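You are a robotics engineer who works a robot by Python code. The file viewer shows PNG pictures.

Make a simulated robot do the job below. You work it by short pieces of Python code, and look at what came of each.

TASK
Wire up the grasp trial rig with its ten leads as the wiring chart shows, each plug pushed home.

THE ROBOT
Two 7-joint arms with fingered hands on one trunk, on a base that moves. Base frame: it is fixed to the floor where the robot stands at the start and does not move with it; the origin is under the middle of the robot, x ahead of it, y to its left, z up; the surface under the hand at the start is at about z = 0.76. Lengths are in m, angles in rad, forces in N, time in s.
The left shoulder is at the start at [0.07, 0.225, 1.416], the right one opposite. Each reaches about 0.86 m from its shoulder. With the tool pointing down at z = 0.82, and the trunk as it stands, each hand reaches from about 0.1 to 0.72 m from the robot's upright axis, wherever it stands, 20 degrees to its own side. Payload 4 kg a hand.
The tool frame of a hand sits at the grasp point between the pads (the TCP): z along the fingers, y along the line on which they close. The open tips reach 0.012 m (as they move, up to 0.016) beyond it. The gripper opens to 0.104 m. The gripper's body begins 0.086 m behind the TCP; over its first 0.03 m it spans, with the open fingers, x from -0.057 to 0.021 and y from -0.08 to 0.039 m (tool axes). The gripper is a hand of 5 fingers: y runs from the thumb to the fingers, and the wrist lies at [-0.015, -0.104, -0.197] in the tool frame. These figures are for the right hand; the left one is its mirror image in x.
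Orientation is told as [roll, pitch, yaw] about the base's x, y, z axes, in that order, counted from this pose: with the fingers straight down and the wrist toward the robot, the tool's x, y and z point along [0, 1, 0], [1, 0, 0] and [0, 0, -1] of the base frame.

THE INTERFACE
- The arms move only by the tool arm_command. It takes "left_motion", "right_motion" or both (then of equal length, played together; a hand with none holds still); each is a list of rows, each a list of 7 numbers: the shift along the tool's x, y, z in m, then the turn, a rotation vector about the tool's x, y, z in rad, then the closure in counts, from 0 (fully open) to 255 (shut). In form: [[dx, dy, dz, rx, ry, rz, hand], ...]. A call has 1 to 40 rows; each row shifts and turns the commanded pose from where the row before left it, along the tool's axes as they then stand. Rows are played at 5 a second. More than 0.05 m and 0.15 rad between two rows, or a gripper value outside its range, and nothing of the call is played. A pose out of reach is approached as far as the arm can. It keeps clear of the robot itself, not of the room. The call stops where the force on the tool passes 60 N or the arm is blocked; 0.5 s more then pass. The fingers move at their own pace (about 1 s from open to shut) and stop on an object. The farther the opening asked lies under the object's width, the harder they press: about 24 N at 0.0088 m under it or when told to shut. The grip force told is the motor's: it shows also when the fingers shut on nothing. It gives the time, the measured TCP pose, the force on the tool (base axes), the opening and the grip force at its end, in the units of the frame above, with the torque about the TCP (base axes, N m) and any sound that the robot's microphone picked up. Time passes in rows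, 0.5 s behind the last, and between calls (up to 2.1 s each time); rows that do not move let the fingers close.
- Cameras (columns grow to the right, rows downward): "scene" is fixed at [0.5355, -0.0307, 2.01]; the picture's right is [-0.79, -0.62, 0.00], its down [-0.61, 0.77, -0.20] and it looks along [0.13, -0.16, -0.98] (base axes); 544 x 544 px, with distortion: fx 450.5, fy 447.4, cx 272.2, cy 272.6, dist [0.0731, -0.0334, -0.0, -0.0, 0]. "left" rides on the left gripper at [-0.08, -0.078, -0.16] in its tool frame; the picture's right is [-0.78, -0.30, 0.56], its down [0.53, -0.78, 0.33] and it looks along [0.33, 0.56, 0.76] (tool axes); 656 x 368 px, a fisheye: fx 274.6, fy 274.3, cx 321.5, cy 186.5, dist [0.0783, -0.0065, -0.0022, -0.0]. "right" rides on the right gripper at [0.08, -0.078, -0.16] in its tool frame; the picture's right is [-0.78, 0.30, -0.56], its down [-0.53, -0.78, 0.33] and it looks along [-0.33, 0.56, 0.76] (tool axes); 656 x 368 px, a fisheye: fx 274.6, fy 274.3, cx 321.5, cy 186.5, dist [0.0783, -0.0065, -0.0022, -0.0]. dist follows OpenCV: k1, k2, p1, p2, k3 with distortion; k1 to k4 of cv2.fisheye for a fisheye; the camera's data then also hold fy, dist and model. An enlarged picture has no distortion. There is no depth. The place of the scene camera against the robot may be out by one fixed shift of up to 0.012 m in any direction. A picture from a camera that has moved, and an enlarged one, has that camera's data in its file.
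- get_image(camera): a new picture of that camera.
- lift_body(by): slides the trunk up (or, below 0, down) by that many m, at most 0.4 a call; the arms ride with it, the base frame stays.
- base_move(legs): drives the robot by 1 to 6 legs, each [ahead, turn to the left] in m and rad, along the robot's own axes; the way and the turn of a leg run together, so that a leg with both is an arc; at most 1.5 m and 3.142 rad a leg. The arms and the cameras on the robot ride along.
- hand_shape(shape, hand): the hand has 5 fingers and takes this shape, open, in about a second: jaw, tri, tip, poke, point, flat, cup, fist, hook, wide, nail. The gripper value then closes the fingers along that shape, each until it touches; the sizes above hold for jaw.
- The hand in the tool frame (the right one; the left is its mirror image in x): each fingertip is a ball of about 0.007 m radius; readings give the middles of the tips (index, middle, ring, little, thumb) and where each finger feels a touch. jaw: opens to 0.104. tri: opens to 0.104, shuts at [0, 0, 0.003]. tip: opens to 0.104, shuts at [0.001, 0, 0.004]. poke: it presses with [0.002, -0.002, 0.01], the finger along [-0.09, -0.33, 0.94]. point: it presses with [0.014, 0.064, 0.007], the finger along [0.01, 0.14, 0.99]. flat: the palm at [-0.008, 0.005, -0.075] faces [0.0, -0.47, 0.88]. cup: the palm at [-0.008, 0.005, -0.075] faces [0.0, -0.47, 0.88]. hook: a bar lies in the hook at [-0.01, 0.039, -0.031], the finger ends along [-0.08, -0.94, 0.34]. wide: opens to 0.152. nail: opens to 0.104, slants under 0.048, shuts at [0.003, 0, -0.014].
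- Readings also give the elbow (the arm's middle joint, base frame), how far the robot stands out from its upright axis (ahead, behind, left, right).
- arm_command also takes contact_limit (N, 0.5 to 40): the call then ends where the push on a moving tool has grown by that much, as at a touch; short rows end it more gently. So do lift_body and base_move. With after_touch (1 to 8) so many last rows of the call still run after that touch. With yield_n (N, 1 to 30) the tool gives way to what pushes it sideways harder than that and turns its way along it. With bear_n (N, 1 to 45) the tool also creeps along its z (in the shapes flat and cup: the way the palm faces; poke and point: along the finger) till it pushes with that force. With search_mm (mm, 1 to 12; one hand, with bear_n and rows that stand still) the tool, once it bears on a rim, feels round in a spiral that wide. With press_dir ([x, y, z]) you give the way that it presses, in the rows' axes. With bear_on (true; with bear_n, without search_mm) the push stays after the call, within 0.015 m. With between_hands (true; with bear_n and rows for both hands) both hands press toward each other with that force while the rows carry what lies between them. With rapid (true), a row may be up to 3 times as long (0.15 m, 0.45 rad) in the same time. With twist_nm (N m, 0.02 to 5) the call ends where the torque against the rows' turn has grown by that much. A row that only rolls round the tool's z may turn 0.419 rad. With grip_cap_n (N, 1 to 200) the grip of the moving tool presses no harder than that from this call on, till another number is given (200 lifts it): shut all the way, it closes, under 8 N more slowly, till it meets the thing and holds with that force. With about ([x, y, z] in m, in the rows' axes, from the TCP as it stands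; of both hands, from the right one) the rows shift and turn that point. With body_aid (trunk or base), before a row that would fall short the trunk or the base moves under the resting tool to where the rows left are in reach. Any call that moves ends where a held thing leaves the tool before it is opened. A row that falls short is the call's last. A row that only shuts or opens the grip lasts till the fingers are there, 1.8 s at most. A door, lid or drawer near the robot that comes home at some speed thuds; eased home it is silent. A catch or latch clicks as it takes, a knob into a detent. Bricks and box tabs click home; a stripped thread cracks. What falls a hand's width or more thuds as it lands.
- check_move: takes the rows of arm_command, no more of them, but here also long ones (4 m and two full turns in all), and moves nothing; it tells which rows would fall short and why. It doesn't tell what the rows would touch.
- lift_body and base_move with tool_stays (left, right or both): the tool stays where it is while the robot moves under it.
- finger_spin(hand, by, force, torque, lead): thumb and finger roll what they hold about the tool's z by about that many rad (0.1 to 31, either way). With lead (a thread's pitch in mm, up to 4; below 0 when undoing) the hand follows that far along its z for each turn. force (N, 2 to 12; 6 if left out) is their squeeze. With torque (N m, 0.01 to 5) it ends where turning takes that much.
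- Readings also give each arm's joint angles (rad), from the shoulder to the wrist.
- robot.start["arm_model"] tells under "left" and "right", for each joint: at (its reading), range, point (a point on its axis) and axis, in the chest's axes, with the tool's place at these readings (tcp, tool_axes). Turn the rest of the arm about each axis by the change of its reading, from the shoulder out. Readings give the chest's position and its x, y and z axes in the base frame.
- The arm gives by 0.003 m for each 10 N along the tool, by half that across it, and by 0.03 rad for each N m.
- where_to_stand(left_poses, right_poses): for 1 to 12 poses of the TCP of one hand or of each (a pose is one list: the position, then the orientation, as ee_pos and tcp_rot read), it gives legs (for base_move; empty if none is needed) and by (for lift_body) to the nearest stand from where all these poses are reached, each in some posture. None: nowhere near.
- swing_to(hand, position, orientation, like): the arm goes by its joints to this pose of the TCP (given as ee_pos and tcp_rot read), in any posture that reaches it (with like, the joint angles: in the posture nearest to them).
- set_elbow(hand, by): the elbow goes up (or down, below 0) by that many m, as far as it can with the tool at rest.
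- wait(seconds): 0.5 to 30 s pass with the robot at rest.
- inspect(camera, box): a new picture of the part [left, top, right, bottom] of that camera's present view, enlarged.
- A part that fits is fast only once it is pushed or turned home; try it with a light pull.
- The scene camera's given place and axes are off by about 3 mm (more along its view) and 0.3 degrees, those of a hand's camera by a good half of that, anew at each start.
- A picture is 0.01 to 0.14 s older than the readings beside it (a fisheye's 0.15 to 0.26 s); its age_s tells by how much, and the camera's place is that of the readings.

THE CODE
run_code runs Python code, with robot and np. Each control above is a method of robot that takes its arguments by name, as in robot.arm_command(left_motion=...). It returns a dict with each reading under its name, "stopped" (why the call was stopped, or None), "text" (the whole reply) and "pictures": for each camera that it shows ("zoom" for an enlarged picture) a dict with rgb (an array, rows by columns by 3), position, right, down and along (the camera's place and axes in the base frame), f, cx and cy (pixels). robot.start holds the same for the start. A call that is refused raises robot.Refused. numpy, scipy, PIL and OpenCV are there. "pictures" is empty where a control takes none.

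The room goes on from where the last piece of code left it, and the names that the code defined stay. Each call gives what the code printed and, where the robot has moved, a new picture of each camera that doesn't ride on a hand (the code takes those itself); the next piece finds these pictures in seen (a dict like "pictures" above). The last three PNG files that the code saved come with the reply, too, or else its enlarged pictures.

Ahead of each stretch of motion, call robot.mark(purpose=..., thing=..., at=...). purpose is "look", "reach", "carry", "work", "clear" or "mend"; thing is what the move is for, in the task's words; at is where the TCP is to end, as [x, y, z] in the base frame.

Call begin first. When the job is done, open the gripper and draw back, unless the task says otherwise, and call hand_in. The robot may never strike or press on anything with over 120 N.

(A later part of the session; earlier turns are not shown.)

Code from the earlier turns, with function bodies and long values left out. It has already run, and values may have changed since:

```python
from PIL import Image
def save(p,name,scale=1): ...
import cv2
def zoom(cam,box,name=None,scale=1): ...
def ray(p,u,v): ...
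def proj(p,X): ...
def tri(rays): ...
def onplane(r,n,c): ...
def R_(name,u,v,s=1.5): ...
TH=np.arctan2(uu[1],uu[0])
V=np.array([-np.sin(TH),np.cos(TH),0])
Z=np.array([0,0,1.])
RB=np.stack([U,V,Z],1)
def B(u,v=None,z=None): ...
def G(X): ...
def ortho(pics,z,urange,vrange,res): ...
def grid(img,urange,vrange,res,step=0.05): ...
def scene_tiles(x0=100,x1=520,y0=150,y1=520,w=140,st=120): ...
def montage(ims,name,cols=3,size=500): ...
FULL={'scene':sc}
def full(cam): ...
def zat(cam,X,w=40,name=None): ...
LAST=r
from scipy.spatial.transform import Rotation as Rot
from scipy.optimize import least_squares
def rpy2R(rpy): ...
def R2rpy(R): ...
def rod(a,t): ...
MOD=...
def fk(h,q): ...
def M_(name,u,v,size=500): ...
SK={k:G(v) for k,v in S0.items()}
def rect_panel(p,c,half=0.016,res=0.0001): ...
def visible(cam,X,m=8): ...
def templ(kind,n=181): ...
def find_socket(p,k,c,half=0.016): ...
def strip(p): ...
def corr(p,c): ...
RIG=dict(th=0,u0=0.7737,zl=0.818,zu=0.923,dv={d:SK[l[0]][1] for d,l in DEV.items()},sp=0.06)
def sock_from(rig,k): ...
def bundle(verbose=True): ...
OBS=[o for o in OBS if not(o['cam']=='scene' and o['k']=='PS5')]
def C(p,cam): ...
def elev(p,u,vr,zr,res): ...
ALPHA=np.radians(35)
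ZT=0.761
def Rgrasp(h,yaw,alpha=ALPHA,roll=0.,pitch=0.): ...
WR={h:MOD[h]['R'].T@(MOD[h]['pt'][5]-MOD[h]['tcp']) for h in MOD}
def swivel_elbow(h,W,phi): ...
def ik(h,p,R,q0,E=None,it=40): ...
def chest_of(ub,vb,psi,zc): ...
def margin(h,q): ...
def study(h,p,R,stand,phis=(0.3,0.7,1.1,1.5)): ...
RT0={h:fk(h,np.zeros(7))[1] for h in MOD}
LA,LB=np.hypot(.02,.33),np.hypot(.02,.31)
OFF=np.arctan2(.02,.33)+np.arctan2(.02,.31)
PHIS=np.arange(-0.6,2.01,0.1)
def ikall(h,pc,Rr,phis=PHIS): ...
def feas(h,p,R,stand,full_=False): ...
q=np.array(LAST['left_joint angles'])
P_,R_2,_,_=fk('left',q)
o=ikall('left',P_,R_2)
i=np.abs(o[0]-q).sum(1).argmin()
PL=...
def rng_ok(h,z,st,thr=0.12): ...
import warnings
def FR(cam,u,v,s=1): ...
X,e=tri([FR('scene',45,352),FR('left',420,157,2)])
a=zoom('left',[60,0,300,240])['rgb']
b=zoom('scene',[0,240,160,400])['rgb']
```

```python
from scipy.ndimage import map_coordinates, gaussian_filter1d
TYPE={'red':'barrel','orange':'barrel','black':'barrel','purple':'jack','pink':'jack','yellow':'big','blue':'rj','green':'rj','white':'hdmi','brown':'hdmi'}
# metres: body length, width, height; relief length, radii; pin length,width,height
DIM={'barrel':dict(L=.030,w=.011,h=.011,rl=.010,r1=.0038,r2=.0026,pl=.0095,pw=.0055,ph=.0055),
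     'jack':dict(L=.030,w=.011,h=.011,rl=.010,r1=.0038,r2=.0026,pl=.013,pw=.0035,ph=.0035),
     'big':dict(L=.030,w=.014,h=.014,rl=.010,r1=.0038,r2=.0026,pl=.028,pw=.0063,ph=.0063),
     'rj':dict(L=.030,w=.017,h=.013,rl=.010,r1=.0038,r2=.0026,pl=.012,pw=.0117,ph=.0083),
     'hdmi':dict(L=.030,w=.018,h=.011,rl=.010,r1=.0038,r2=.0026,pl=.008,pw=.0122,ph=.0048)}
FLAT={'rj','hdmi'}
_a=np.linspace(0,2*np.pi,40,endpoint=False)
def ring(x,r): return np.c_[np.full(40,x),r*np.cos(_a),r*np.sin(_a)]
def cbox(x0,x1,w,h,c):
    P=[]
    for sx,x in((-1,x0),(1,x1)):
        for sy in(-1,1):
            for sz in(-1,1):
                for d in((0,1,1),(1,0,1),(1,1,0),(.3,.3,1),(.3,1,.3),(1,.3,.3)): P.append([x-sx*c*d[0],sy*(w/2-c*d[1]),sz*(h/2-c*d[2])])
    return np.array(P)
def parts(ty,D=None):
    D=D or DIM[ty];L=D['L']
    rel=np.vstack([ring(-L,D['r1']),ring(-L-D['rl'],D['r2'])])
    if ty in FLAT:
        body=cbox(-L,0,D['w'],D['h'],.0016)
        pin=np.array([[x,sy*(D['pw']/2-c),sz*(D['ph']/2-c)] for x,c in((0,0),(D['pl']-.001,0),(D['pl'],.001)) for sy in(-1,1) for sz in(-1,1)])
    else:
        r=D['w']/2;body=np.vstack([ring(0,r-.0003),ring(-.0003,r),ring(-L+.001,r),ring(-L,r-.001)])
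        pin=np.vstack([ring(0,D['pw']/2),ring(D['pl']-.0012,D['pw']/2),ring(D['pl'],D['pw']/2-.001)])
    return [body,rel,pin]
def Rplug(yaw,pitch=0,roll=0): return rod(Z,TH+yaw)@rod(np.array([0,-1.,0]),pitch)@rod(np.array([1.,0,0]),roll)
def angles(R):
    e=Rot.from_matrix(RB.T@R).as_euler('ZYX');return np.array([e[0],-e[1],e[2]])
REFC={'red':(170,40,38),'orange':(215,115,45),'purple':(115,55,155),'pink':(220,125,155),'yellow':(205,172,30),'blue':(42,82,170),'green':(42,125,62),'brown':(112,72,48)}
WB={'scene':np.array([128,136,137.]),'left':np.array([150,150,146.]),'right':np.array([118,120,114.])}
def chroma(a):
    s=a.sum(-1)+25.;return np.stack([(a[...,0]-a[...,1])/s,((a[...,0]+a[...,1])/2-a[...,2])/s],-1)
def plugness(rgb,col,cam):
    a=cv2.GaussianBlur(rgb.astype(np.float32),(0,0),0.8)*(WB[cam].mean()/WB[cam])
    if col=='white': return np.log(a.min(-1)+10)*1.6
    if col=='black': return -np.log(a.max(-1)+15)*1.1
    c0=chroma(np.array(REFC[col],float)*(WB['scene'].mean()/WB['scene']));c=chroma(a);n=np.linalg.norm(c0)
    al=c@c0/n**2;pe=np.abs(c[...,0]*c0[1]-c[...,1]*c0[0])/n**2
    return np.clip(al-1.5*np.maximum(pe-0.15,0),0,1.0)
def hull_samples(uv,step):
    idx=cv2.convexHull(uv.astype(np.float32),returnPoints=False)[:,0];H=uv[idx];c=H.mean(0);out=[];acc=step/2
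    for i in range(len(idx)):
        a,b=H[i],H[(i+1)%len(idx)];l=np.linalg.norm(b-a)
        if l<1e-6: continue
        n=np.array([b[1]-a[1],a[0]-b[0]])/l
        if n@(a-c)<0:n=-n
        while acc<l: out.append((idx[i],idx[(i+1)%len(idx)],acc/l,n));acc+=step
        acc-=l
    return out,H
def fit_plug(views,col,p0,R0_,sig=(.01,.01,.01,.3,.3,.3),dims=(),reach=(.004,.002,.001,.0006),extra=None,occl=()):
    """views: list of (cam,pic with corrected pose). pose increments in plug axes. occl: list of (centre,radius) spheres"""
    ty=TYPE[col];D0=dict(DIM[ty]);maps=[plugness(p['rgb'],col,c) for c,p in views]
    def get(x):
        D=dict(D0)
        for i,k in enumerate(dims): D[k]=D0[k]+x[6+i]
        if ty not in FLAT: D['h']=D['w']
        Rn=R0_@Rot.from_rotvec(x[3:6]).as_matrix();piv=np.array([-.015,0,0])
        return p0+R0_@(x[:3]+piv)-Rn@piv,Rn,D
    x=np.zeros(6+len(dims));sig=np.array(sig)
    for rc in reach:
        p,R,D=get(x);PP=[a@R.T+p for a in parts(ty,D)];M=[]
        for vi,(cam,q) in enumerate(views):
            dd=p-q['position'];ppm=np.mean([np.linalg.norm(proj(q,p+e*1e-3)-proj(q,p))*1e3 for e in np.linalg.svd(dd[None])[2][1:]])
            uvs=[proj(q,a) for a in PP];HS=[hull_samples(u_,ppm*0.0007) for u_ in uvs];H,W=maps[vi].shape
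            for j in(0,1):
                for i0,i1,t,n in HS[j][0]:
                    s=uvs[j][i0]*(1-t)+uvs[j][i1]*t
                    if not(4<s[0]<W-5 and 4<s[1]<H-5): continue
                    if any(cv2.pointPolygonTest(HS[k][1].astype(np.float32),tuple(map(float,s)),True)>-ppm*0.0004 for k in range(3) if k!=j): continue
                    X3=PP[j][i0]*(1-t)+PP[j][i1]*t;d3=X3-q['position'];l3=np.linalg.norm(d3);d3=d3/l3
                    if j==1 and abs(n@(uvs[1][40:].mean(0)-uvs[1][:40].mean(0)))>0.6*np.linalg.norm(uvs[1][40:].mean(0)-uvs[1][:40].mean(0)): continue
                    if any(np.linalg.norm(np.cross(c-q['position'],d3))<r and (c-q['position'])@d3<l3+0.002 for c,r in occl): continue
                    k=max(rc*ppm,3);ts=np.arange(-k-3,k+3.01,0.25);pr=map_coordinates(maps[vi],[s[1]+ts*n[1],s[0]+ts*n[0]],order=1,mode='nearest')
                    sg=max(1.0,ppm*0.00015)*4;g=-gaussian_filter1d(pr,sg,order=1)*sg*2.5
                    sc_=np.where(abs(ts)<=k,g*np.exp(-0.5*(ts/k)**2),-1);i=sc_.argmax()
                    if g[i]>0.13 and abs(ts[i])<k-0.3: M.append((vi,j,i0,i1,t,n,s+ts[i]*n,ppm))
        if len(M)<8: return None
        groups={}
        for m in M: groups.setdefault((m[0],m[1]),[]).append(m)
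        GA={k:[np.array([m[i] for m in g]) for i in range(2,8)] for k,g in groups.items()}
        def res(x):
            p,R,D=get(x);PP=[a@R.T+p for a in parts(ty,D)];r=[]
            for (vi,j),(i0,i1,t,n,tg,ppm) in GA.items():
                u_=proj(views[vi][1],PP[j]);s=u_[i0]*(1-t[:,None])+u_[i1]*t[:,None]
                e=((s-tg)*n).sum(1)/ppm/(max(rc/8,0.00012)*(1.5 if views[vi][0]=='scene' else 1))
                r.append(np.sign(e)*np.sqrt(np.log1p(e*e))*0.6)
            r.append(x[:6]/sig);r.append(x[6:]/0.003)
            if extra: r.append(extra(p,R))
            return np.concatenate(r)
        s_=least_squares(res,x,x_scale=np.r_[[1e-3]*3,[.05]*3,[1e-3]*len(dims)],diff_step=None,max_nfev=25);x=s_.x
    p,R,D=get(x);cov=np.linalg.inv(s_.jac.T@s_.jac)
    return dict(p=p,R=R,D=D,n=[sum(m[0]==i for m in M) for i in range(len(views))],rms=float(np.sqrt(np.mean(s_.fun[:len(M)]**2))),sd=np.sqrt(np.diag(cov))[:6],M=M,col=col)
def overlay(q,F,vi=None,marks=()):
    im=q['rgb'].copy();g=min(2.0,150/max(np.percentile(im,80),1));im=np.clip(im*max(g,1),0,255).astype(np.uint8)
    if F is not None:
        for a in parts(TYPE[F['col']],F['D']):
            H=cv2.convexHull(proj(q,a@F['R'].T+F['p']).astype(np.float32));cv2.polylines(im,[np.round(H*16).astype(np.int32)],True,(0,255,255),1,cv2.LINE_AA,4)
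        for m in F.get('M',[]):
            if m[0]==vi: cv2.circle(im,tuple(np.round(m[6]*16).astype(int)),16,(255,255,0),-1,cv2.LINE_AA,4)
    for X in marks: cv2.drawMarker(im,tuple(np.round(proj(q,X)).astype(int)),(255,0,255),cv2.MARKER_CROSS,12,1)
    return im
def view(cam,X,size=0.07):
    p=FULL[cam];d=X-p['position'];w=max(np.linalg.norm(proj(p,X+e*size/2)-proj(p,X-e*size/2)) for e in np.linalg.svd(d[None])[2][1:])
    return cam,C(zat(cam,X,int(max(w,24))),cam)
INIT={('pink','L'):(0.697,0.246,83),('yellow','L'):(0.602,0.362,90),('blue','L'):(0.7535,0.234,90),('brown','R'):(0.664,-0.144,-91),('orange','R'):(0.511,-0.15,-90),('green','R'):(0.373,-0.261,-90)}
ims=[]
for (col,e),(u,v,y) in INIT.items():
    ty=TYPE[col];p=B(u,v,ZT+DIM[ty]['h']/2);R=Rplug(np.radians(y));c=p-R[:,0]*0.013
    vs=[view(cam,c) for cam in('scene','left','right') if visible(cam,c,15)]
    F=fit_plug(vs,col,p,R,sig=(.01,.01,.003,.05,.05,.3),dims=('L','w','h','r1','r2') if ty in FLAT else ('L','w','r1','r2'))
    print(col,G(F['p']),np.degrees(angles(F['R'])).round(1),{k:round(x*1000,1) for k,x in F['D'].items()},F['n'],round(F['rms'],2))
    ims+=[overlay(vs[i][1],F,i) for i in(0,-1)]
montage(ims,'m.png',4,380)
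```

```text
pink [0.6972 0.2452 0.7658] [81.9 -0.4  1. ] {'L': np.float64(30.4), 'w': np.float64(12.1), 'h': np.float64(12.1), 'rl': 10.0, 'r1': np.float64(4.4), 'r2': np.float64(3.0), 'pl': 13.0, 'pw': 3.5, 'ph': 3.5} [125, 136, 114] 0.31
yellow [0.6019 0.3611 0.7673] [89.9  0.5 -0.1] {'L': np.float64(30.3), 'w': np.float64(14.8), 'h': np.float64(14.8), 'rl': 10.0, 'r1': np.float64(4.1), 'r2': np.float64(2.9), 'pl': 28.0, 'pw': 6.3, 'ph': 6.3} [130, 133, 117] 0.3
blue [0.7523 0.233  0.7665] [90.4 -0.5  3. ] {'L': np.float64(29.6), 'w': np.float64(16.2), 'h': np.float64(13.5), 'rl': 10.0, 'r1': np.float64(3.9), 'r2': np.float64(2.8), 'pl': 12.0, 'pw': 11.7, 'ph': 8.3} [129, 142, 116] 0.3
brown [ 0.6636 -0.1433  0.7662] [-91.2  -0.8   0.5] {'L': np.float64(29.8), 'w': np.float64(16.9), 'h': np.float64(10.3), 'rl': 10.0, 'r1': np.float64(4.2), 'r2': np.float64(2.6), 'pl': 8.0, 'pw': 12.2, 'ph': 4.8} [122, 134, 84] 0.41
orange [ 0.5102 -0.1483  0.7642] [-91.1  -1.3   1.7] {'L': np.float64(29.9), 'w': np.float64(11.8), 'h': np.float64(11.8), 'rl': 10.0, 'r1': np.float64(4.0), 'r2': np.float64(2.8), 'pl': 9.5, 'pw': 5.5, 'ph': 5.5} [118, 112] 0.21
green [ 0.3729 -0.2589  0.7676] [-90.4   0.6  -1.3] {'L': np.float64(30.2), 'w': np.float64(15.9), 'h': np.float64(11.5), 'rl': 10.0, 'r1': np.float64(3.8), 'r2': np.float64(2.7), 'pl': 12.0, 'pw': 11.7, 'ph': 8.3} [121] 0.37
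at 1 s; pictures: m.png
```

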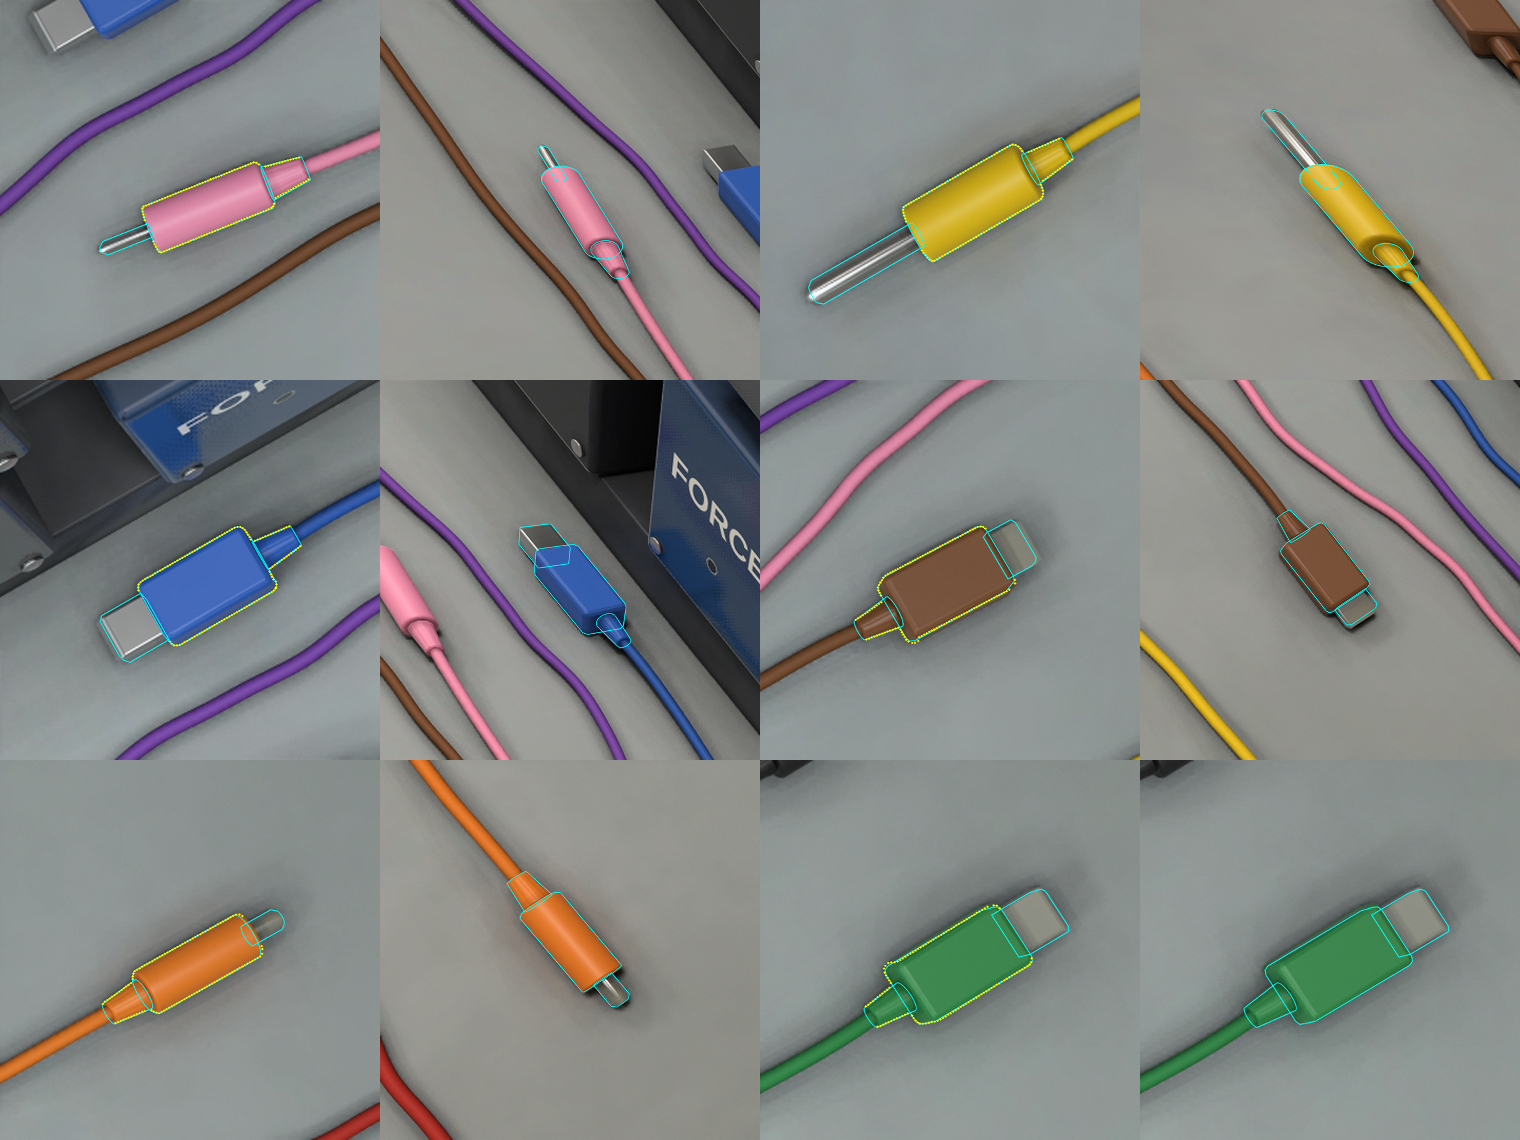

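```python
for t in DIM: DIM[t].update(r1=.004,r2=.0027)
DIM['jack'].update(w=.0115,h=.0115);DIM['barrel'].update(w=.0115,h=.0115,pl=.009);DIM['big'].update(w=.0143,h=.0143,pl=.029)
DIM['rj'].update(w=.016,h=.0125);DIM['hdmi'].update(w=.017,h=.010);ZT=0.760
GRIP={'left':0,'right':0}
def upd(r):
    global LAST; LAST=r; return r
def pose(h): return np.array(LAST[h+'_ee_pos']),rpy2R(LAST[h+'_tcp_rot'])
def counts(w): return float(np.clip(255*(1-w/0.104),0,255))
def tips(h):
    p,R=pose(h);return np.array(LAST[h+'_fingertips'])@R.T+p
def stand():
    c=G(LAST['chest position']);a=LAST['chest axes'][0];return (c[0],c[1],np.arctan2(a[1],a[0])-TH,c[2])
def show(hs=('left','right')):
    r=LAST
    print('t',r['time_s'],'stopped:',r['stopped'],'stand',np.round(stand(),3),{k:r[k] for k in r if 'sound' in k or 'touch' in k or 'mean' in k})
    for h in hs:
        p,R=pose(h)
        print(' ',h,'tcp',G(p),'F',G(r[h+'_force']).round(1),'w',r[h+'_grip_width'],'gf',r[h+'_grip_force'],'elbow',G(r[h+'_elbow']).round(3),'q',r[h+'_joint angles'])
def dense(h,wps,rad=0.04,start=None):
    p,R=start or pose(h);P_=[p]+[np.asarray(w[0],float) for w in wps];Rs=[R]+[w[1] for w in wps];gs=[GRIP[h]]
    for w in wps: gs.append(w[2] if len(w)>2 and w[2] is not None else gs[-1])
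    def mix(a,b,t): return (a[0]+(b[0]-a[0])*t,a[1]@Rot.from_rotvec(Rot.from_matrix(a[1].T@b[1]).as_rotvec()*t).as_matrix(),a[2]+(b[2]-a[2])*t)
    K=list(zip(P_,Rs,gs));out=[K[0]];cur=K[0]
    for i in range(1,len(K)):
        if i<len(K)-1:
            f0=min(0.5,rad/max(np.linalg.norm(K[i][0]-K[i-1][0]),1e-6));f1=min(0.5,rad/max(np.linalg.norm(K[i+1][0]-K[i][0]),1e-6))
            a=mix(K[i],K[i-1],f0);b=mix(K[i],K[i+1],f1)
            out+=[mix(cur,a,t) for t in np.linspace(0,1,25)[1:]]
            out+=[mix(mix(a,K[i],t),mix(K[i],b,t),t) for t in np.linspace(0,1,17)[1:]];cur=b
        else: out+=[mix(cur,K[i],t) for t in np.linspace(0,1,25)[1:]]
    return out,mix
def plan(moves,step=0.04,turn=0.125,rad=0.04,n=None,hold=0,ease=True):
    D={h:dense(h,w,rad) for h,w in moves.items()};S={}
    for h,(d,_) in D.items():
        S[h]=np.r_[0,np.cumsum([max(np.linalg.norm(b[0]-a[0])/step,Rot.from_matrix(a[1].T@b[1]).magnitude()/turn,abs(b[2]-a[2])/60,1e-9) for a,b in zip(d,d[1:])])]
    L=max(s[-1] for s in S.values());N=n or max(1,int(np.ceil(L+(2 if ease and L>0.6 else 0))))
    w=np.array([min(1,(i+1)/3,(N-i)/3) for i in range(N)]) if ease else np.ones(N);fr=np.cumsum(w)/w.sum()
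    rows={};traj={}
    for h,(d,mix) in D.items():
        prev=d[0];rows[h]=[];traj[h]=[]
        for f in fr:
            s=f*S[h][-1];i=min(np.searchsorted(S[h],s),len(d)-1);i=max(i,1);k=mix(d[i-1],d[i],np.clip((s-S[h][i-1])/(S[h][i]-S[h][i-1]),0,1))
            rows[h].append([float(x) for x in np.r_[prev[1].T@(k[0]-prev[0]),Rot.from_matrix(prev[1].T@k[1]).as_rotvec(),round(k[2],1)]]);prev=k;traj[h].append(k)
        rows[h]+=[[0.]*6+[rows[h][-1][6]] for _ in range(hold)]
    return rows,traj
def hand_pts(h,w=0.03):
    s=1 if h=='right' else -1;y=w/2+0.007
    P_=[([0,y,.0035],.007),([0,-y,.003],.007),([.004,y+.022,-.03],.01),([.008,.03,-.075],.014),([-.008,.03,-.045],.01),([-.028,.025,-.05],.01),([-.046,.02,-.058],.01),([-.045,.01,-.09],.014),
        ([0,-y-.025,-.035],.012),([0,-.05,-.075],.024),([0,-.03,-.12],.03),([-.035,-.03,-.12],.025),([-.015,-.07,-.15],.04),([-.015,-.104,-.197],.052),([.088,-.087,-.172],.028),([.04,-.08,-.17],.012)]
    return [(np.array(a)*[s,1,1],r) for a,r in P_]
def room_gap(g):
    u,v,z=g
    def box(lo,hi): return np.linalg.norm(np.maximum(np.maximum(np.array(lo)-g,g-np.array(hi)),0))
    uf=RIG['u0']-RIG['th']*(v-0.05)
    return {'wall':v+0.41,'table':box([.31,-.39,0],[.9,2,ZT]),'rig':box([uf,-.37,.7],[.9,.49,.985]),'board':0.9-u,'shelf':box([.745,.525,1.125],[1,2,1.17]),
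            'cam':min(box([.78,.25,.9],[.9,.30,1.03]),box([.78,-.22,.9],[.9,-.17,1.03]))}
def gaps(traj):
    out={}
    for h,T in traj.items():
        for i,(p,R,g) in enumerate(T):
            for j,(a,r) in enumerate(hand_pts(h,max(0.104*(1-g/255),0.011))):
                for k,d in room_gap(G(p+R@a)).items():
                    if d-r<out.get((h,k),(0.03,))[0]: out[h,k]=(round(float(d-r),4),i,j)
    return out
def go(moves,check=True,dry=False,kw={},**pk):
    rows,traj=plan(moves,**pk);N=len(next(iter(rows.values())))
    if check:
        t=robot.check_move(**{h+'_motion':r[:40] for h,r in rows.items()})['text'];print('rows',N,'|',t[:500],'|',gaps(traj))
        if dry: return rows,traj
        if 'short' in t and 'no row' not in t.lower(): raise RuntimeError('unreachable')
    for i in range(0,N,40):
        r=upd(robot.arm_command(**{h+'_motion':x[i:i+40] for h,x in rows.items()},**kw))
        for h in rows: GRIP[h]=rows[h][-1][6]
        if r['stopped']: break
    return r
def mark(purpose,thing,at): robot.mark(purpose=purpose,thing=thing,at=[float(x) for x in at])
mark('reach','pink lead, left plug',B(0.695,0.227,0.80))
r=upd(robot.base_move(legs=[[0.16,0.0]]));print(r['text'][:300]);show()
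```

```text
time_s: 6.6
left_ee_pos: [0.6943, 0.1095, 1.1262]
left_tcp_rot: [-0.002, 0.0, 0.002]
left_force: [-1.0, -0.2, -0.3]
left_torque: [-0.02, -0.02, -0.01]
left_grip_width: 0.1035
left_grip_force: 0.1
left_shape: jaw
left_fingertips: [[-0.0056, 0.0582, 0.0035], [0.0112, 0.0589, 0.0043], [0.0278, 0.0605, 
t 6.6 stopped: stopped in leg 1: the robot was blocked (the scanner: something stands in the base's way); the commanded pose is now the measured one stand [0.123 0.049 0.388 1.416] {}
  left tcp [0.6017 0.3633 1.1262] F [-0.9 -0.6 -0.3] w 0.1035 gf 0.1 elbow [0.251 0.406 1.146] q [0.548, 0.201, -0.504, 1.878, 0.127, -1.693, 0.541]
  right tcp [ 0.6908 -0.1745  1.1412] F [-0.2  0.1 -0.3] w 0.1042 gf 0.1 elbow [ 0.367 -0.279  1.14 ] q [0.052, 0.525, 0.483, 2.115, 0.684, -1.684, -0.086]
at 7 s; pictures: scene
```

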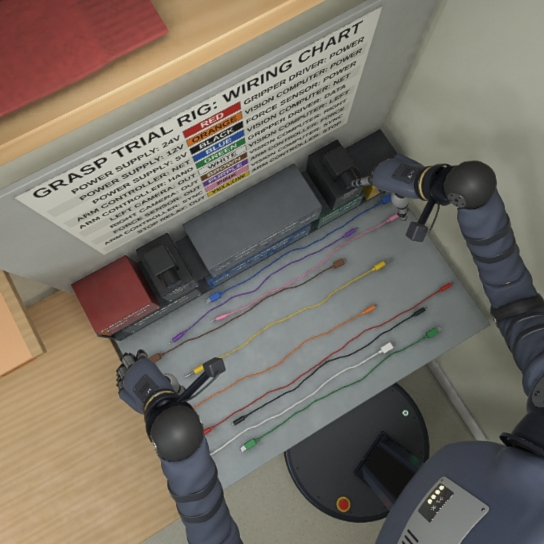

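```python
print(LAST['text'][-700:])
UB,VB=stand()[:2]
for psi in(0.39,0.6,0.8):
    for zc in(1.22,1.26,1.3):
        st=(UB,VB,psi,zc)
        pk=[c for c in PL if feas('right',B(*PL[c][0],0.768),Rgrasp('right',np.pi/2),st)>0.12]
        print(psi,zc,'R low',np.array(rng_ok('right',0.819,st)),'up',np.array(rng_ok('right',0.924,st)),'cannot pick',[c for c in PL if c not in pk])
for psi in(-0.4,-0.6,-0.8):
    for zc in(1.22,1.26,1.3):
        st=(UB,VB,psi,zc)
        pk=[c for c in PL if feas('left',B(*PL[c][1],0.768),Rgrasp('left',-np.pi/2),st)>0.12]
        print(psi,zc,'L low',np.array(rng_ok('left',0.819,st)),'up',np.array(rng_ok('left',0.924,st)),'cannot pick',[c for c in PL if c not in pk])
def cams():
    for c in('scene','left','right'): full(c)
def see_sockets(cam,keys,tag,half=0.013,add=True,thr=12):
    ims=[]
    for k in keys:
        if not visible(cam,B(SK[k]),12): continue
        _,q=view(cam,B(SK[k]),0.05);raw=dict(q);raw.update({a:FULL[cam][a] for a in('position','right','down','along')})
        X,s=find_socket(q,k,SK[k],half)
        ok=X is not None and s>thr and np.abs(X-SK[k]).max()<0.0037
        print(k,None if X is None else np.round((X-SK[k])[1:]*1000,1),round(s),'' if ok else 'X',end=' | ')
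        if ok and add: OBS.append(dict(cam=cam,k=k,p=strip(raw),uv=proj(q,B(X)),view=tag))
    print()
cams()
see_sockets('left',list(SK),'left1');see_sockets('right',list(SK),'right1')
bundle()
```

```text
_force: 0.1
right_shape: tip
right_fingertips: [[0.0015, 0.058, 0.0017], [-0.0093, -0.0036, -0.047], [-0.0246, -0.0069, -0.055], [-0.0357, -0.0086, -0.0614], [0.0, -0.0599, 0.0018]]
right_joint angles: [0.052, 0.525, 0.483, 2.115, 0.684, -1.684, -0.086]
right_elbow: [0.2343, -0.3968, 1.1396]
trunk travel left (down, up): [-0.911, 0.029]
robot x, y, heading: [0.1327, -0.0005, 0.003]
stands out: [0.638, 0.27, 0.349, 0.485]
chest position: [0.1329, -0.001, 1.4156]
chest axes: [[1.0, 0.0015, -0.0001], [-0.0015, 1.0, 0.0001], [0.0001, -0.0001, 1.0]]
stops so far: 1
stopped in leg 1: the robot was blocked (the scanner: something stands in the base's way); the commanded pose is now the measured one
0.39 1.22 R low [-0.34  0.18] up [-0.34  0.1 ] cannot pick []
0.39 1.26 R low [-0.34  0.18] up [-0.34  0.14] cannot pick ['brown', 'white']
0.39 1.3 R low [-0.34  0.14] up [-0.34  0.2 ] cannot pick ['brown', 'white']
0.6 1.22 R low [-0.34  0.26] up [-0.34  0.2 ] cannot pick []
0.6 1.26 R low [-0.34  0.24] up [-0.34  0.24] cannot pick []
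0.6 1.3 R low [-0.34  0.2 ] up [-0.34  0.26] cannot pick ['brown']
0.8 1.22 R low [-0.34  0.32] up [-0.34  0.28] cannot pick []
0.8 1.26 R low [-0.34  0.3 ] up [-0.34  0.34] cannot pick []
0.8 1.3 R low [-0.34  0.26] up [-0.34  0.32] cannot pick []
-0.4 1.22 L low [-0.1   0.46] up [0.   0.46] cannot pick ['blue']
-0.4 1.26 L low [-0.08  0.46] up [-0.06  0.46] cannot pick ['blue', 'pink']
-0.4 1.3 L low [-0.04  0.46] up [-0.1   0.46] cannot pick ['blue', 'pink', 'red']
-0.6 1.22 L low [-0.16  0.46] up [-0.1   0.46] cannot pick []
-0.6 1.26 L low [-0.14  0.46] up [-0.12  0.46] cannot pick ['blue']
-0.6 1.3 L low [-0.12  0.46] up [-0.18  0.46] cannot pick ['blue', 'pink']
-0.8 1.22 L low [-0.22  0.46] up [-0.2   0.46] cannot pick []
-0.8 1.26 L low [-0.2   0.46] up [-0.24  0.46] cannot pick []
-0.8 1.3 L low [-0.16  0.46] up [-0.24  0.46] cannot pick []
PS5 None 0 X | PS12 None 0 X | PS24 None 0 X | LCAM [1.3 3.4] 49  | VLEFT [2.4 3.4] 30  | VPOW [3.  3.3] 23  | VNET [3.6 3.5] 23  | AFORCE [-2.3  3.4] 4 X | ANET [3.  2.5] 9 X | ASYNC [-1.1  3.6] 3 X | AHAND None 0 X | FPOW [-0.4  3.4] 22  | FOUT [0.3 3.3] 35  | 
PS5 None 0 X | PS12 None 0 X | PS24 None 0 X | LCAM [ 2.4 -2.8] 27  | VLEFT [ 1.7 -2.8] 21  | VPOW [ 1.5 -3. ] 16  | VNET [ 1.1 -2.8] 20  | VSYNC [ 0.8 -2.9] 18  | VRIGHT [ 0.4 -2.8] 21  | AFORCE None 0 X | ANET None 0 X | ASYNC None 0 X | AHAND None 0 X | ASTOP None 0 X | GPOW None 0 X | RCAM [-0.2 -2.8] 35  | GDATA None 0 X | SOUT [-1.9 -0.2] 3 X | 
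rms 0.38542634527636294 {'th': np.float64(0.0084), 'u0': np.float64(0.7744), 'zl': np.float64(0.8185), 'zu': np.float64(0.9236), 'sp': np.float64(0.0601), 'dv': {'PS': 0.2896, 'A': -0.0608, 'V': -0.0808, 'G': -0.221, 'F': 0.3797, 'L': 0.2746, 'R': -0.1959, 'S': -0.3231}}
sd [0.0017 0.0015 0.0016 0.0015 0.0001 0.0015]
{'left': array([ 0.0012,  0.0014,  0.0011, -0.0011, -0.0015,  0.0007]), 'right': array([ 0.0014, -0.0013, -0.0015,  0.0019,  0.0001, -0.    ]), 'scene': array([-0.    , -0.0055,  0.0081, -0.0029, -0.0014,  0.0063])}
[]
at 7 s; pictures: 177_zoom.png, 178_zoom.png, 179_zoom.png
```

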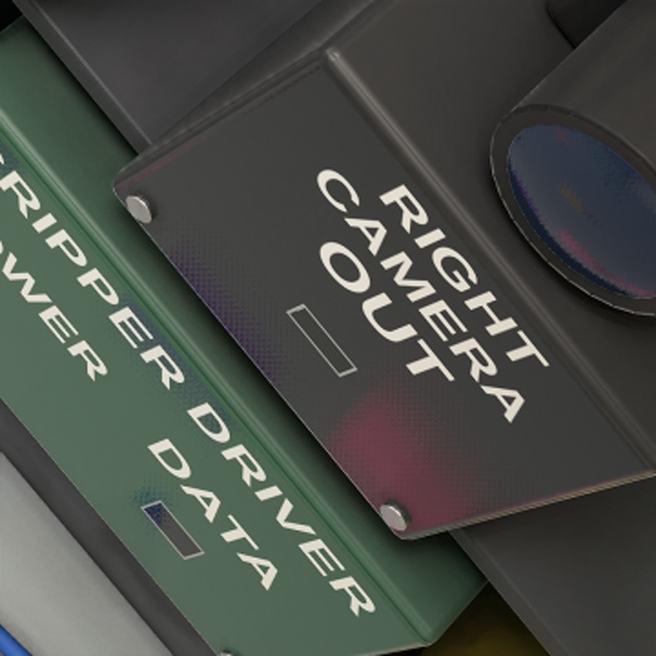

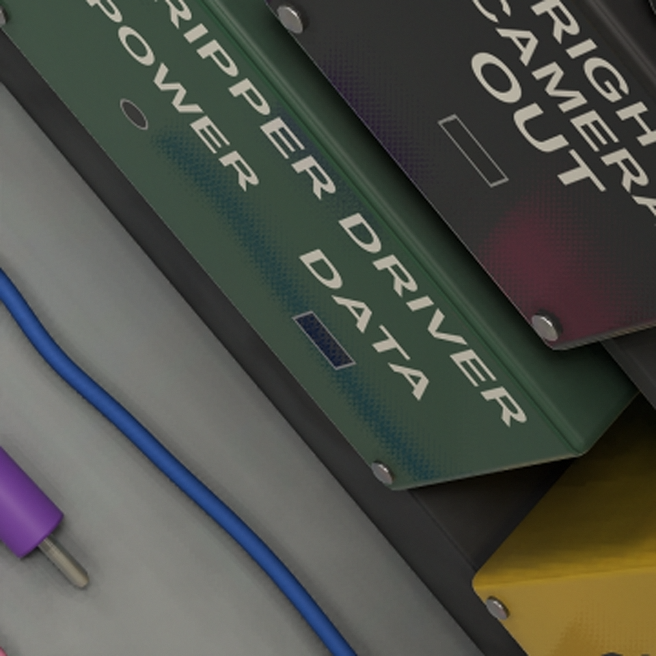

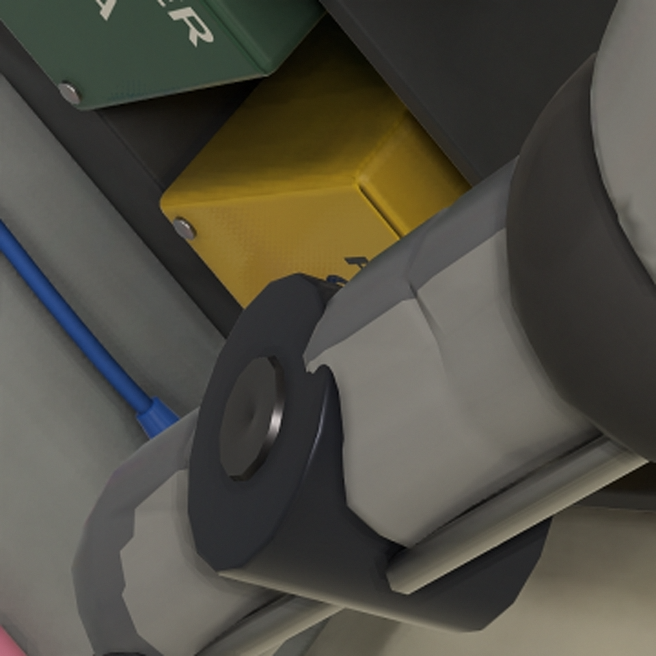

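```python
def blank(): Image.fromarray(np.zeros((8,8,3),np.uint8)).save('m.png')
def on_table(col,u,v,yaw,cs=('scene',),occl=(),sig=None):
    ty=TYPE[col];p=B(u,v,ZT+DIM[ty]['h']/2);R=Rplug(np.radians(yaw));c=p-R[:,0]*0.013
    vs=[view(cam,c) for cam in cs if visible(cam,c,15)]
    F=fit_plug(vs,col,p,R,sig=sig or (.01,.01,.0005,.02,.02,.3),occl=occl)
    print(col,G(F['p']),np.degrees(angles(F['R'])).round(1),F['n'],round(F['rms'],2))
    F['ims']=[overlay(vs[i][1],F,i) for i in range(len(vs))]
    return F
F=on_table('pink',0.697,0.245,82,('scene','left'))
GB=0.019  # pinch this far behind the body's front face
def grasp_pose(h,F,zc=None,alpha=ALPHA,roll=0.,gb=None):
    yaw=angles(F['R'])[0];R=Rgrasp(h,yaw,alpha,roll);t=B(np.cos(yaw),np.sin(yaw),0)
    c=F['p']-t*(gb or GB);c[2]=zc if zc else ZT+0.008
    return c-R@np.array([0.0005*(1 if h=='right' else -1),0,0.0033]),R
pg,Rg=grasp_pose('right',F)
mark('reach','pink lead, left plug',pg+[0,0,0.035])
upd(robot.lift_body(by=-0.156));show()
upd(robot.hand_shape(shape='tip',hand='left'))
PARKL=(B(0.65,0.47,0.96),Rgrasp('left',np.radians(-85),np.radians(45)),counts(0.03))
mv={'right':[(pg+B(-0.01,-0.03,0.10),Rg,counts(0.024)),(pg+[0,0,0.035],Rg)],'left':[PARKL]}
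go(mv,dry=True);blank()
```

```text
pink [0.6976 0.2465 0.7681] [81.9 -1.5  0. ] [111, 142] 0.63
t 9.1 stopped: None stand [0.122 0.05  0.388 1.263] {}
  left tcp [0.6014 0.3638 0.9705] F [-0.   0.9  0. ] w 0.1035 gf 0.1 elbow [0.25  0.405 0.994] q [0.545, 0.201, -0.506, 1.874, 0.127, -1.688, 0.543]
  right tcp [ 0.6909 -0.1735  0.9863] F [-0.9 -0.2  0.8] w 0.1042 gf 0.1 elbow [ 0.365 -0.28   0.982] q [0.049, 0.525, 0.482, 2.112, 0.682, -1.677, -0.087]
rows 14 | every row is in reach
left fingertips at the last pose, as now bent (base frame): [[0.833, 0.171, 0.959], [0.786, 0.229, 0.987], [0.788, 0.245, 0.98], [0.789, 0.256, 0.974], [0.722, 0.206, 0.959]]
right fingertips at the last pose, as now bent (base frame): [[0.778, -0.08, 0.804], [0.706, -0.08, 0.838], [0.694, -0.094, 0.836], [0.687, -0.104, 0.834], [0.675, -0.021, 0.803]] | {('right', 'rig'): (0.008, 2, 2)}
at 10 s; pictures: scene, m.png
```

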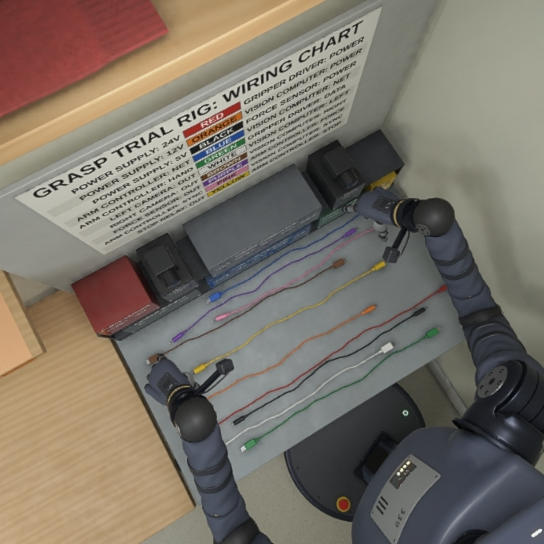

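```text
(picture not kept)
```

```python
p,R=pose('right')
def slerp(Ra,Rb,t): return Ra@Rot.from_rotvec(Rot.from_matrix(Ra.T@Rb).as_rotvec()*t).as_matrix()
mv={'right':[(B(0.655,0.02,0.93),slerp(R,Rg,0.6),counts(0.04)),(pg+B(-0.005,-0.015,0.08),Rg,counts(0.024)),(pg+[0,0,0.035],Rg)],'left':[PARKL]}
go(mv,rad=0.08,hold=1);show();print(LAST['right_fingertips'])
cams()
p,R=pose('right');print('err',G(p-pg),Rot.from_matrix(R@Rg.T).as_rotvec())
F2=on_table('pink',0.697,0.245,82,('right',));F3=on_table('pink',0.697,0.245,82,('left',));F4=on_table('pink',0.697,0.245,82,('left','right'),sig=(.01,.01,.01,.02,.02,.3))
a=overlay(view('right',p,0.13)[1],F2,None,tips('right'));b=overlay(view('left',p+[0,0,0.03],0.2)[1],F3,None,tips('right'));c=overlay(view('scene',p+[0,0,0.03],0.2)[1],F2,None,tips('right'))
montage([a,b,c],'m.png',3,560)
see_sockets('left',list(SK),'left2');see_sockets('right',list(SK),'right2')
```

```text
rows 15 | every row is in reach
left fingertips at the last pose, as now bent (base frame): [[0.833, 0.171, 0.959], [0.786, 0.229, 0.987], [0.788, 0.245, 0.98], [0.789, 0.256, 0.974], [0.722, 0.206, 0.959]]
right fingertips at the last pose, as now bent (base frame): [[0.778, -0.08, 0.804], [0.706, -0.08, 0.838], [0.694, -0.094, 0.835], [0.687, -0.104, 0.834], [0.675, -0.021, 0.803]] | {('right', 'rig'): (0.0194, 1, 2)}
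t 13.5 stopped: None stand [0.124 0.051 0.388 1.26 ] {}
  left tcp [0.6489 0.4691 0.9615] F [-0.9 -0.2  0.5] w 0.0295 gf 0.0 elbow [0.272 0.453 1.031] q [0.696, 0.279, 0.014, 1.119, 1.093, -1.419, -0.106]
  right tcp [0.6936 0.2258 0.8062] F [-0.6 -0.6  0. ] w 0.0239 gf 0.1 elbow [ 0.398 -0.14   0.957] q [0.304, 0.204, -0.637, 1.517, -0.131, -0.908, 1.497]
[[-0.0002, 0.0186, 0.0041], [-0.0093, -0.0036, -0.047], [-0.0249, -0.0068, -0.0557], [-0.0371, -0.0077, -0.0623], [-0.0003, -0.0204, 0.0038]]
err [-0.001   0.0004  0.0358] [-0.0043  0.0002 -0.0005]
pink [0.6962 0.2452 0.766 ] [82.4  0.2 -0. ] [67] 0.3
pink [0.6971 0.2468 0.7657] [80.2 -2.4  0.2] [113] 0.65
pink [0.6972 0.2454 0.7635] [81.4 -2.4  0.3] [114, 67] 0.62
PS5 [ 0.2 -0.6] 27  | PS12 [-0.1 -0.8] 25  | PS24 [-0.3 -0.8] 22  | LCAM [-0.7 -0.6] 60  | VLEFT [-1.1 -0.7] 26  | VPOW [-1.5 -0.9] 21  | VNET [-1.5 -0.8] 23  | VSYNC [-1.8 -0.9] 14  | VRIGHT [-2.  -0.9] 15  | AFORCE [-0.5 -0.8] 27  | ANET [-0.6 -0.8] 22  | ASYNC [-0.9 -0.9] 18  | AHAND [-1.  -0.9] 16  | ASTOP [-1.2 -1. ] 13  | GPOW [-1.6 -1.1] 10 X | FPOW [ 0.1 -0.5] 43  | FOUT [-0.2 -0.6] 38  | RCAM [-2.3 -1. ] 12 X | GDATA [-1.4 -1. ] 11 X | SOUT [-1.7 -1.1] 2 X | 
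PS5 [ 0.5 -1.5] 43  | PS12 [ 0.3 -1.6] 44  | PS24 [-0.1 -1.5] 43  | LCAM [-0.3 -0.9] 50  | VLEFT [-0.8 -0.9] 30  | VPOW [-1.  -0.9] 26  | VNET [-1.  -0.8] 25  | AFORCE None 0 X | ANET [-1.  -1.4] 30  | ASYNC [-1.3 -1.4] 35  | AHAND [-1.5 -1.3] 34  | ASTOP [-1.7 -1.3] 29  | FPOW [ 0.5 -0.9] 28  | FOUT [ 0.2 -0.9] 43  |
at 14 s; pictures: scene, m.png
```

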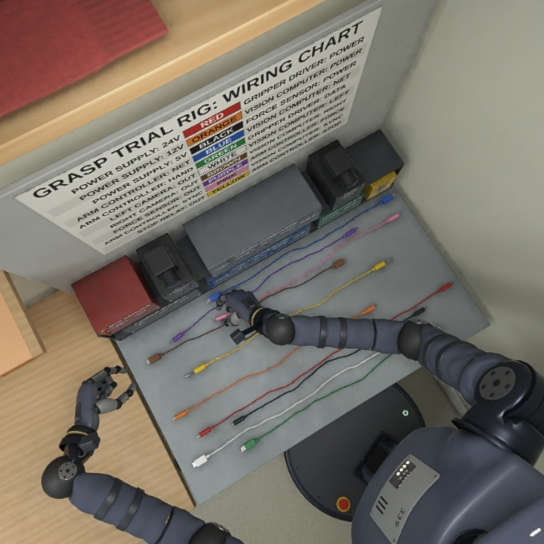

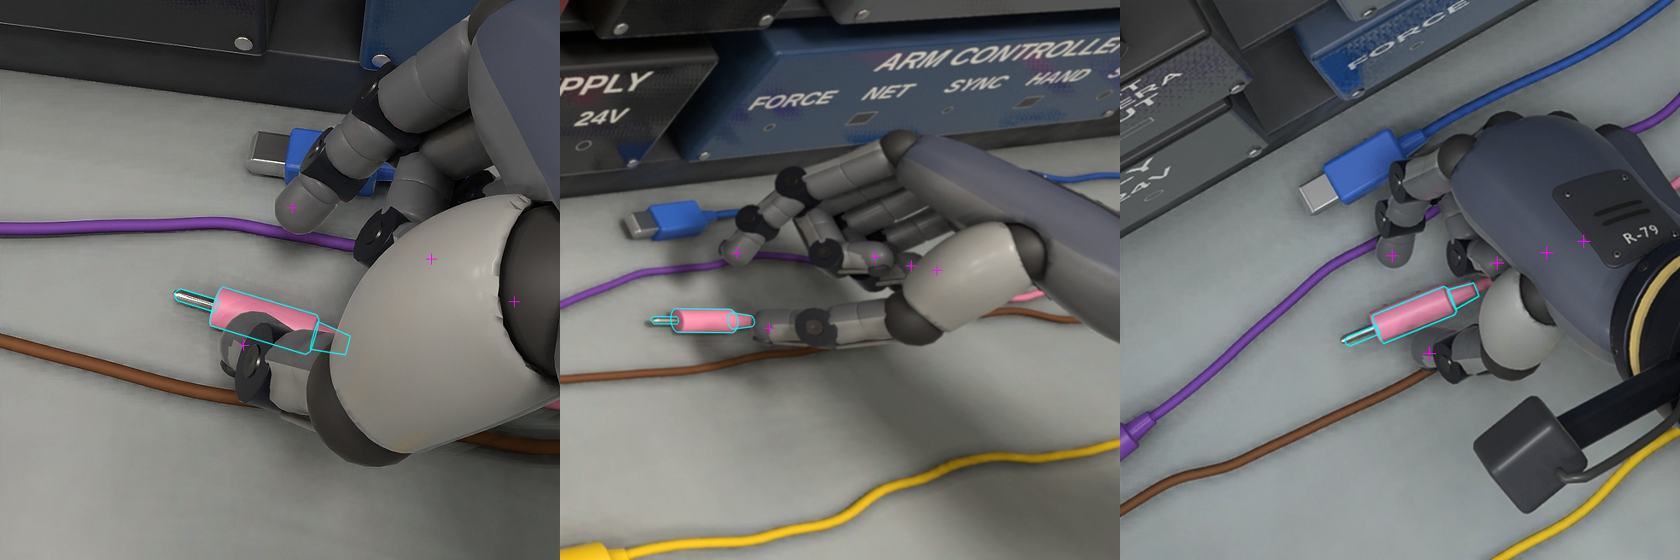

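```python
vv=bundle();print({k:(v*1000).round(1) for k,v in vv.items()})
F2=on_table('pink',0.697,0.245,82,('right',));F3=on_table('pink',0.697,0.245,82,('left',));F4=on_table('pink',0.697,0.245,82,('left','right'),sig=(.01,.01,.01,.02,.02,.3))
def circ(im,q,X,r,c=(255,0,255)):
    d=X-q['position'];e=np.linalg.svd(d[None])[2][1:];P_=X+r*(np.cos(_a)[:,None]*e[0]+np.sin(_a)[:,None]*e[1])
    cv2.polylines(im,[np.round(proj(q,P_)*16).astype(np.int32)],True,c,1,cv2.LINE_AA,4)
ims=[]
for cam in('right','left','scene'):
    q=view(cam,p,0.08)[1];im=overlay(q,None)
    for X in tips('right'): circ(im,q,X,0.007)
    ims.append(im)
montage(ims,'m.png',3,560)
```

```text
rms 0.35635360240399466 {'th': np.float64(0.0098), 'u0': np.float64(0.7737), 'zl': np.float64(0.818), 'zu': np.float64(0.9231), 'sp': np.float64(0.06), 'dv': {'PS': 0.29, 'A': -0.0603, 'V': -0.0802, 'G': -0.2204, 'F': 0.3801, 'L': 0.275, 'R': -0.1954, 'S': -0.3226}}
sd [0.0011 0.0009 0.0007 0.0006 0.0001 0.0006]
{'left': array([ 0.0013,  0.0021,  0.0014, -0.0023, -0.0017, -0.0005]), 'right': array([ 0.0005, -0.001 , -0.0014,  0.003 , -0.    , -0.001 ]), 'scene': array([ 0.0001, -0.0045,  0.0087, -0.0028, -0.0015,  0.005 ])}
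[]
{'left0': array([ 0. , -0.1,  0.6,  0.6, -1.2, -0.3]), 'left1': array([ 0.1,  0.7, -0.6, -0.8,  0.7,  1.1]), 'left2': array([-0.1, -0.2,  0.1, -0.2,  0.1, -0.8]), 'right0': array([-0.1,  0.1, -0.1, -0.5, -0.5, -0.2]), 'right1': array([ 0.2, -0.2,  0.1,  0.5,  0.6,  0. ]), 'right2': array([-0.1, -0. , -0.1,  0.4, -0.1,  0.1])}
pink [0.696 0.246 0.766] [82.4  0.2 -0. ] [67] 0.3
pink [0.6961 0.2472 0.7657] [80.4 -2.4  0.2] [114] 0.64
pink [0.6965 0.2462 0.7644] [82.3 -0.4 -0.2] [107, 69] 0.57
at 14 s; pictures: m.png
```

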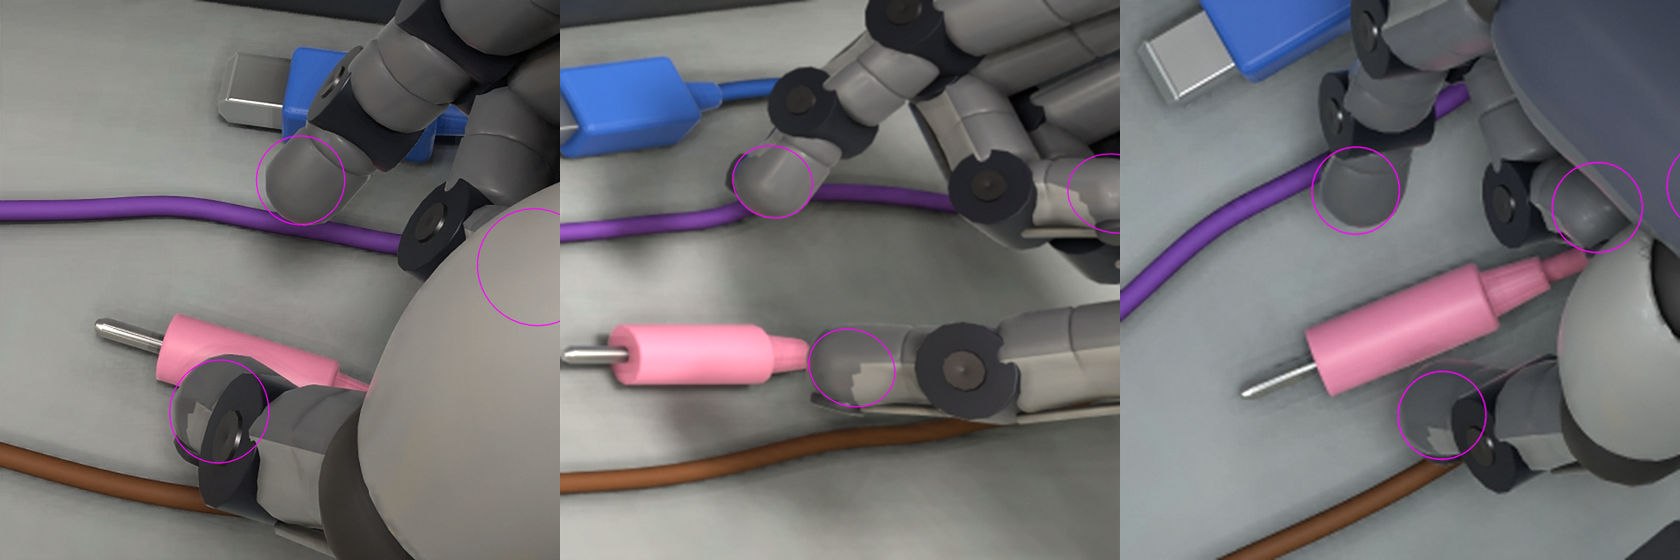

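```python
def line_rows(h,pts,Rt,g):
    """rows through base-frame points; orientation corrected to Rt over the first rows"""
    p,R=pose(h);rows=[];n=len(pts);k=min(n,3);dr=Rot.from_matrix(R.T@Rt).as_rotvec()/k
    gs=g if np.ndim(g) else [g]*n
    for i,X in enumerate(pts):
        w=dr if i<k else np.zeros(3)
        rows.append([float(x) for x in np.r_[R.T@(X-p),w,gs[i]]]);p=X;R=R@Rot.from_rotvec(w).as_matrix()
    return rows
def cmd(h,rows,**kw):
    r=upd(robot.arm_command(**{h+'_motion':rows},**kw));GRIP[h]=rows[-1][6];return r
Fp=F2
pg,Rg=grasp_pose('right',Fp,zc=0.767)
mid=np.mean(np.array(LAST['right_fingertips'])[[0,4]],0);print(mid)
pg=pg-Rg[:,1]*mid[1]*0.7
zs=[0.030,0.024,0.018,0.013,0.009,0.006,0.004,0.003,0.002,0.001,0,-0.001,-0.002,-0.003]
mark('reach','pink lead, left plug',pg)
r=cmd('right',line_rows('right',[pg+[0,0,z] for z in zs],Rg,counts(0.017)),contact_limit=2.5)
print(r['text'][-400:]);show(['right']);print([G(x) for x in tips('right')])
cams();p,R=pose('right');ims=[]
for cam in('right','left','scene'):
    q=view(cam,p,0.08)[1];im=overlay(q,Fp)
    for X in tips('right')[[0,4]]: circ(im,q,X,0.007)
    ims.append(im)
montage(ims,'m.png',3,500)
```

```text
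[-0.0003 -0.0009  0.004 ]
wn, up): [-0.756, 0.184]
robot x, y, heading: [0.1327, -0.0005, 0.003]
stands out: [0.709, 0.27, 0.422, 0.354]
chest position: [0.1334, 0.0004, 1.2601]
chest axes: [[1.0, 0.0015, 0.0], [-0.0015, 1.0, 0.0], [0.0, 0.0, 1.0]]
stops so far: 1
stopped in row 9 (right hand): the force on the tool changed by as much as was asked; the commanded pose now lies on the row's line, as far along as the tool got
t 15.9 stopped: stopped in row 9 (right hand): the force on the tool changed by as much as was asked; the commanded pose now lies on the row's line, as far along as the tool got stand [0.123 0.051 0.388 1.26 ] {}
  right tcp [0.6925 0.2238 0.7733] F [-0.3 -0.7  1.7] w 0.0152 gf 0.1 elbow [ 0.395 -0.14   0.954] q [0.297, 0.199, -0.653, 1.415, -0.155, -0.801, 1.534]
[array([0.7079, 0.2237, 0.7705]), array([0.6843, 0.1899, 0.8064]), array([0.6788, 0.1731, 0.8035]), array([0.676 , 0.1602, 0.8027]), array([0.6765, 0.2278, 0.7717])]
at 16 s; pictures: scene, m.png
```

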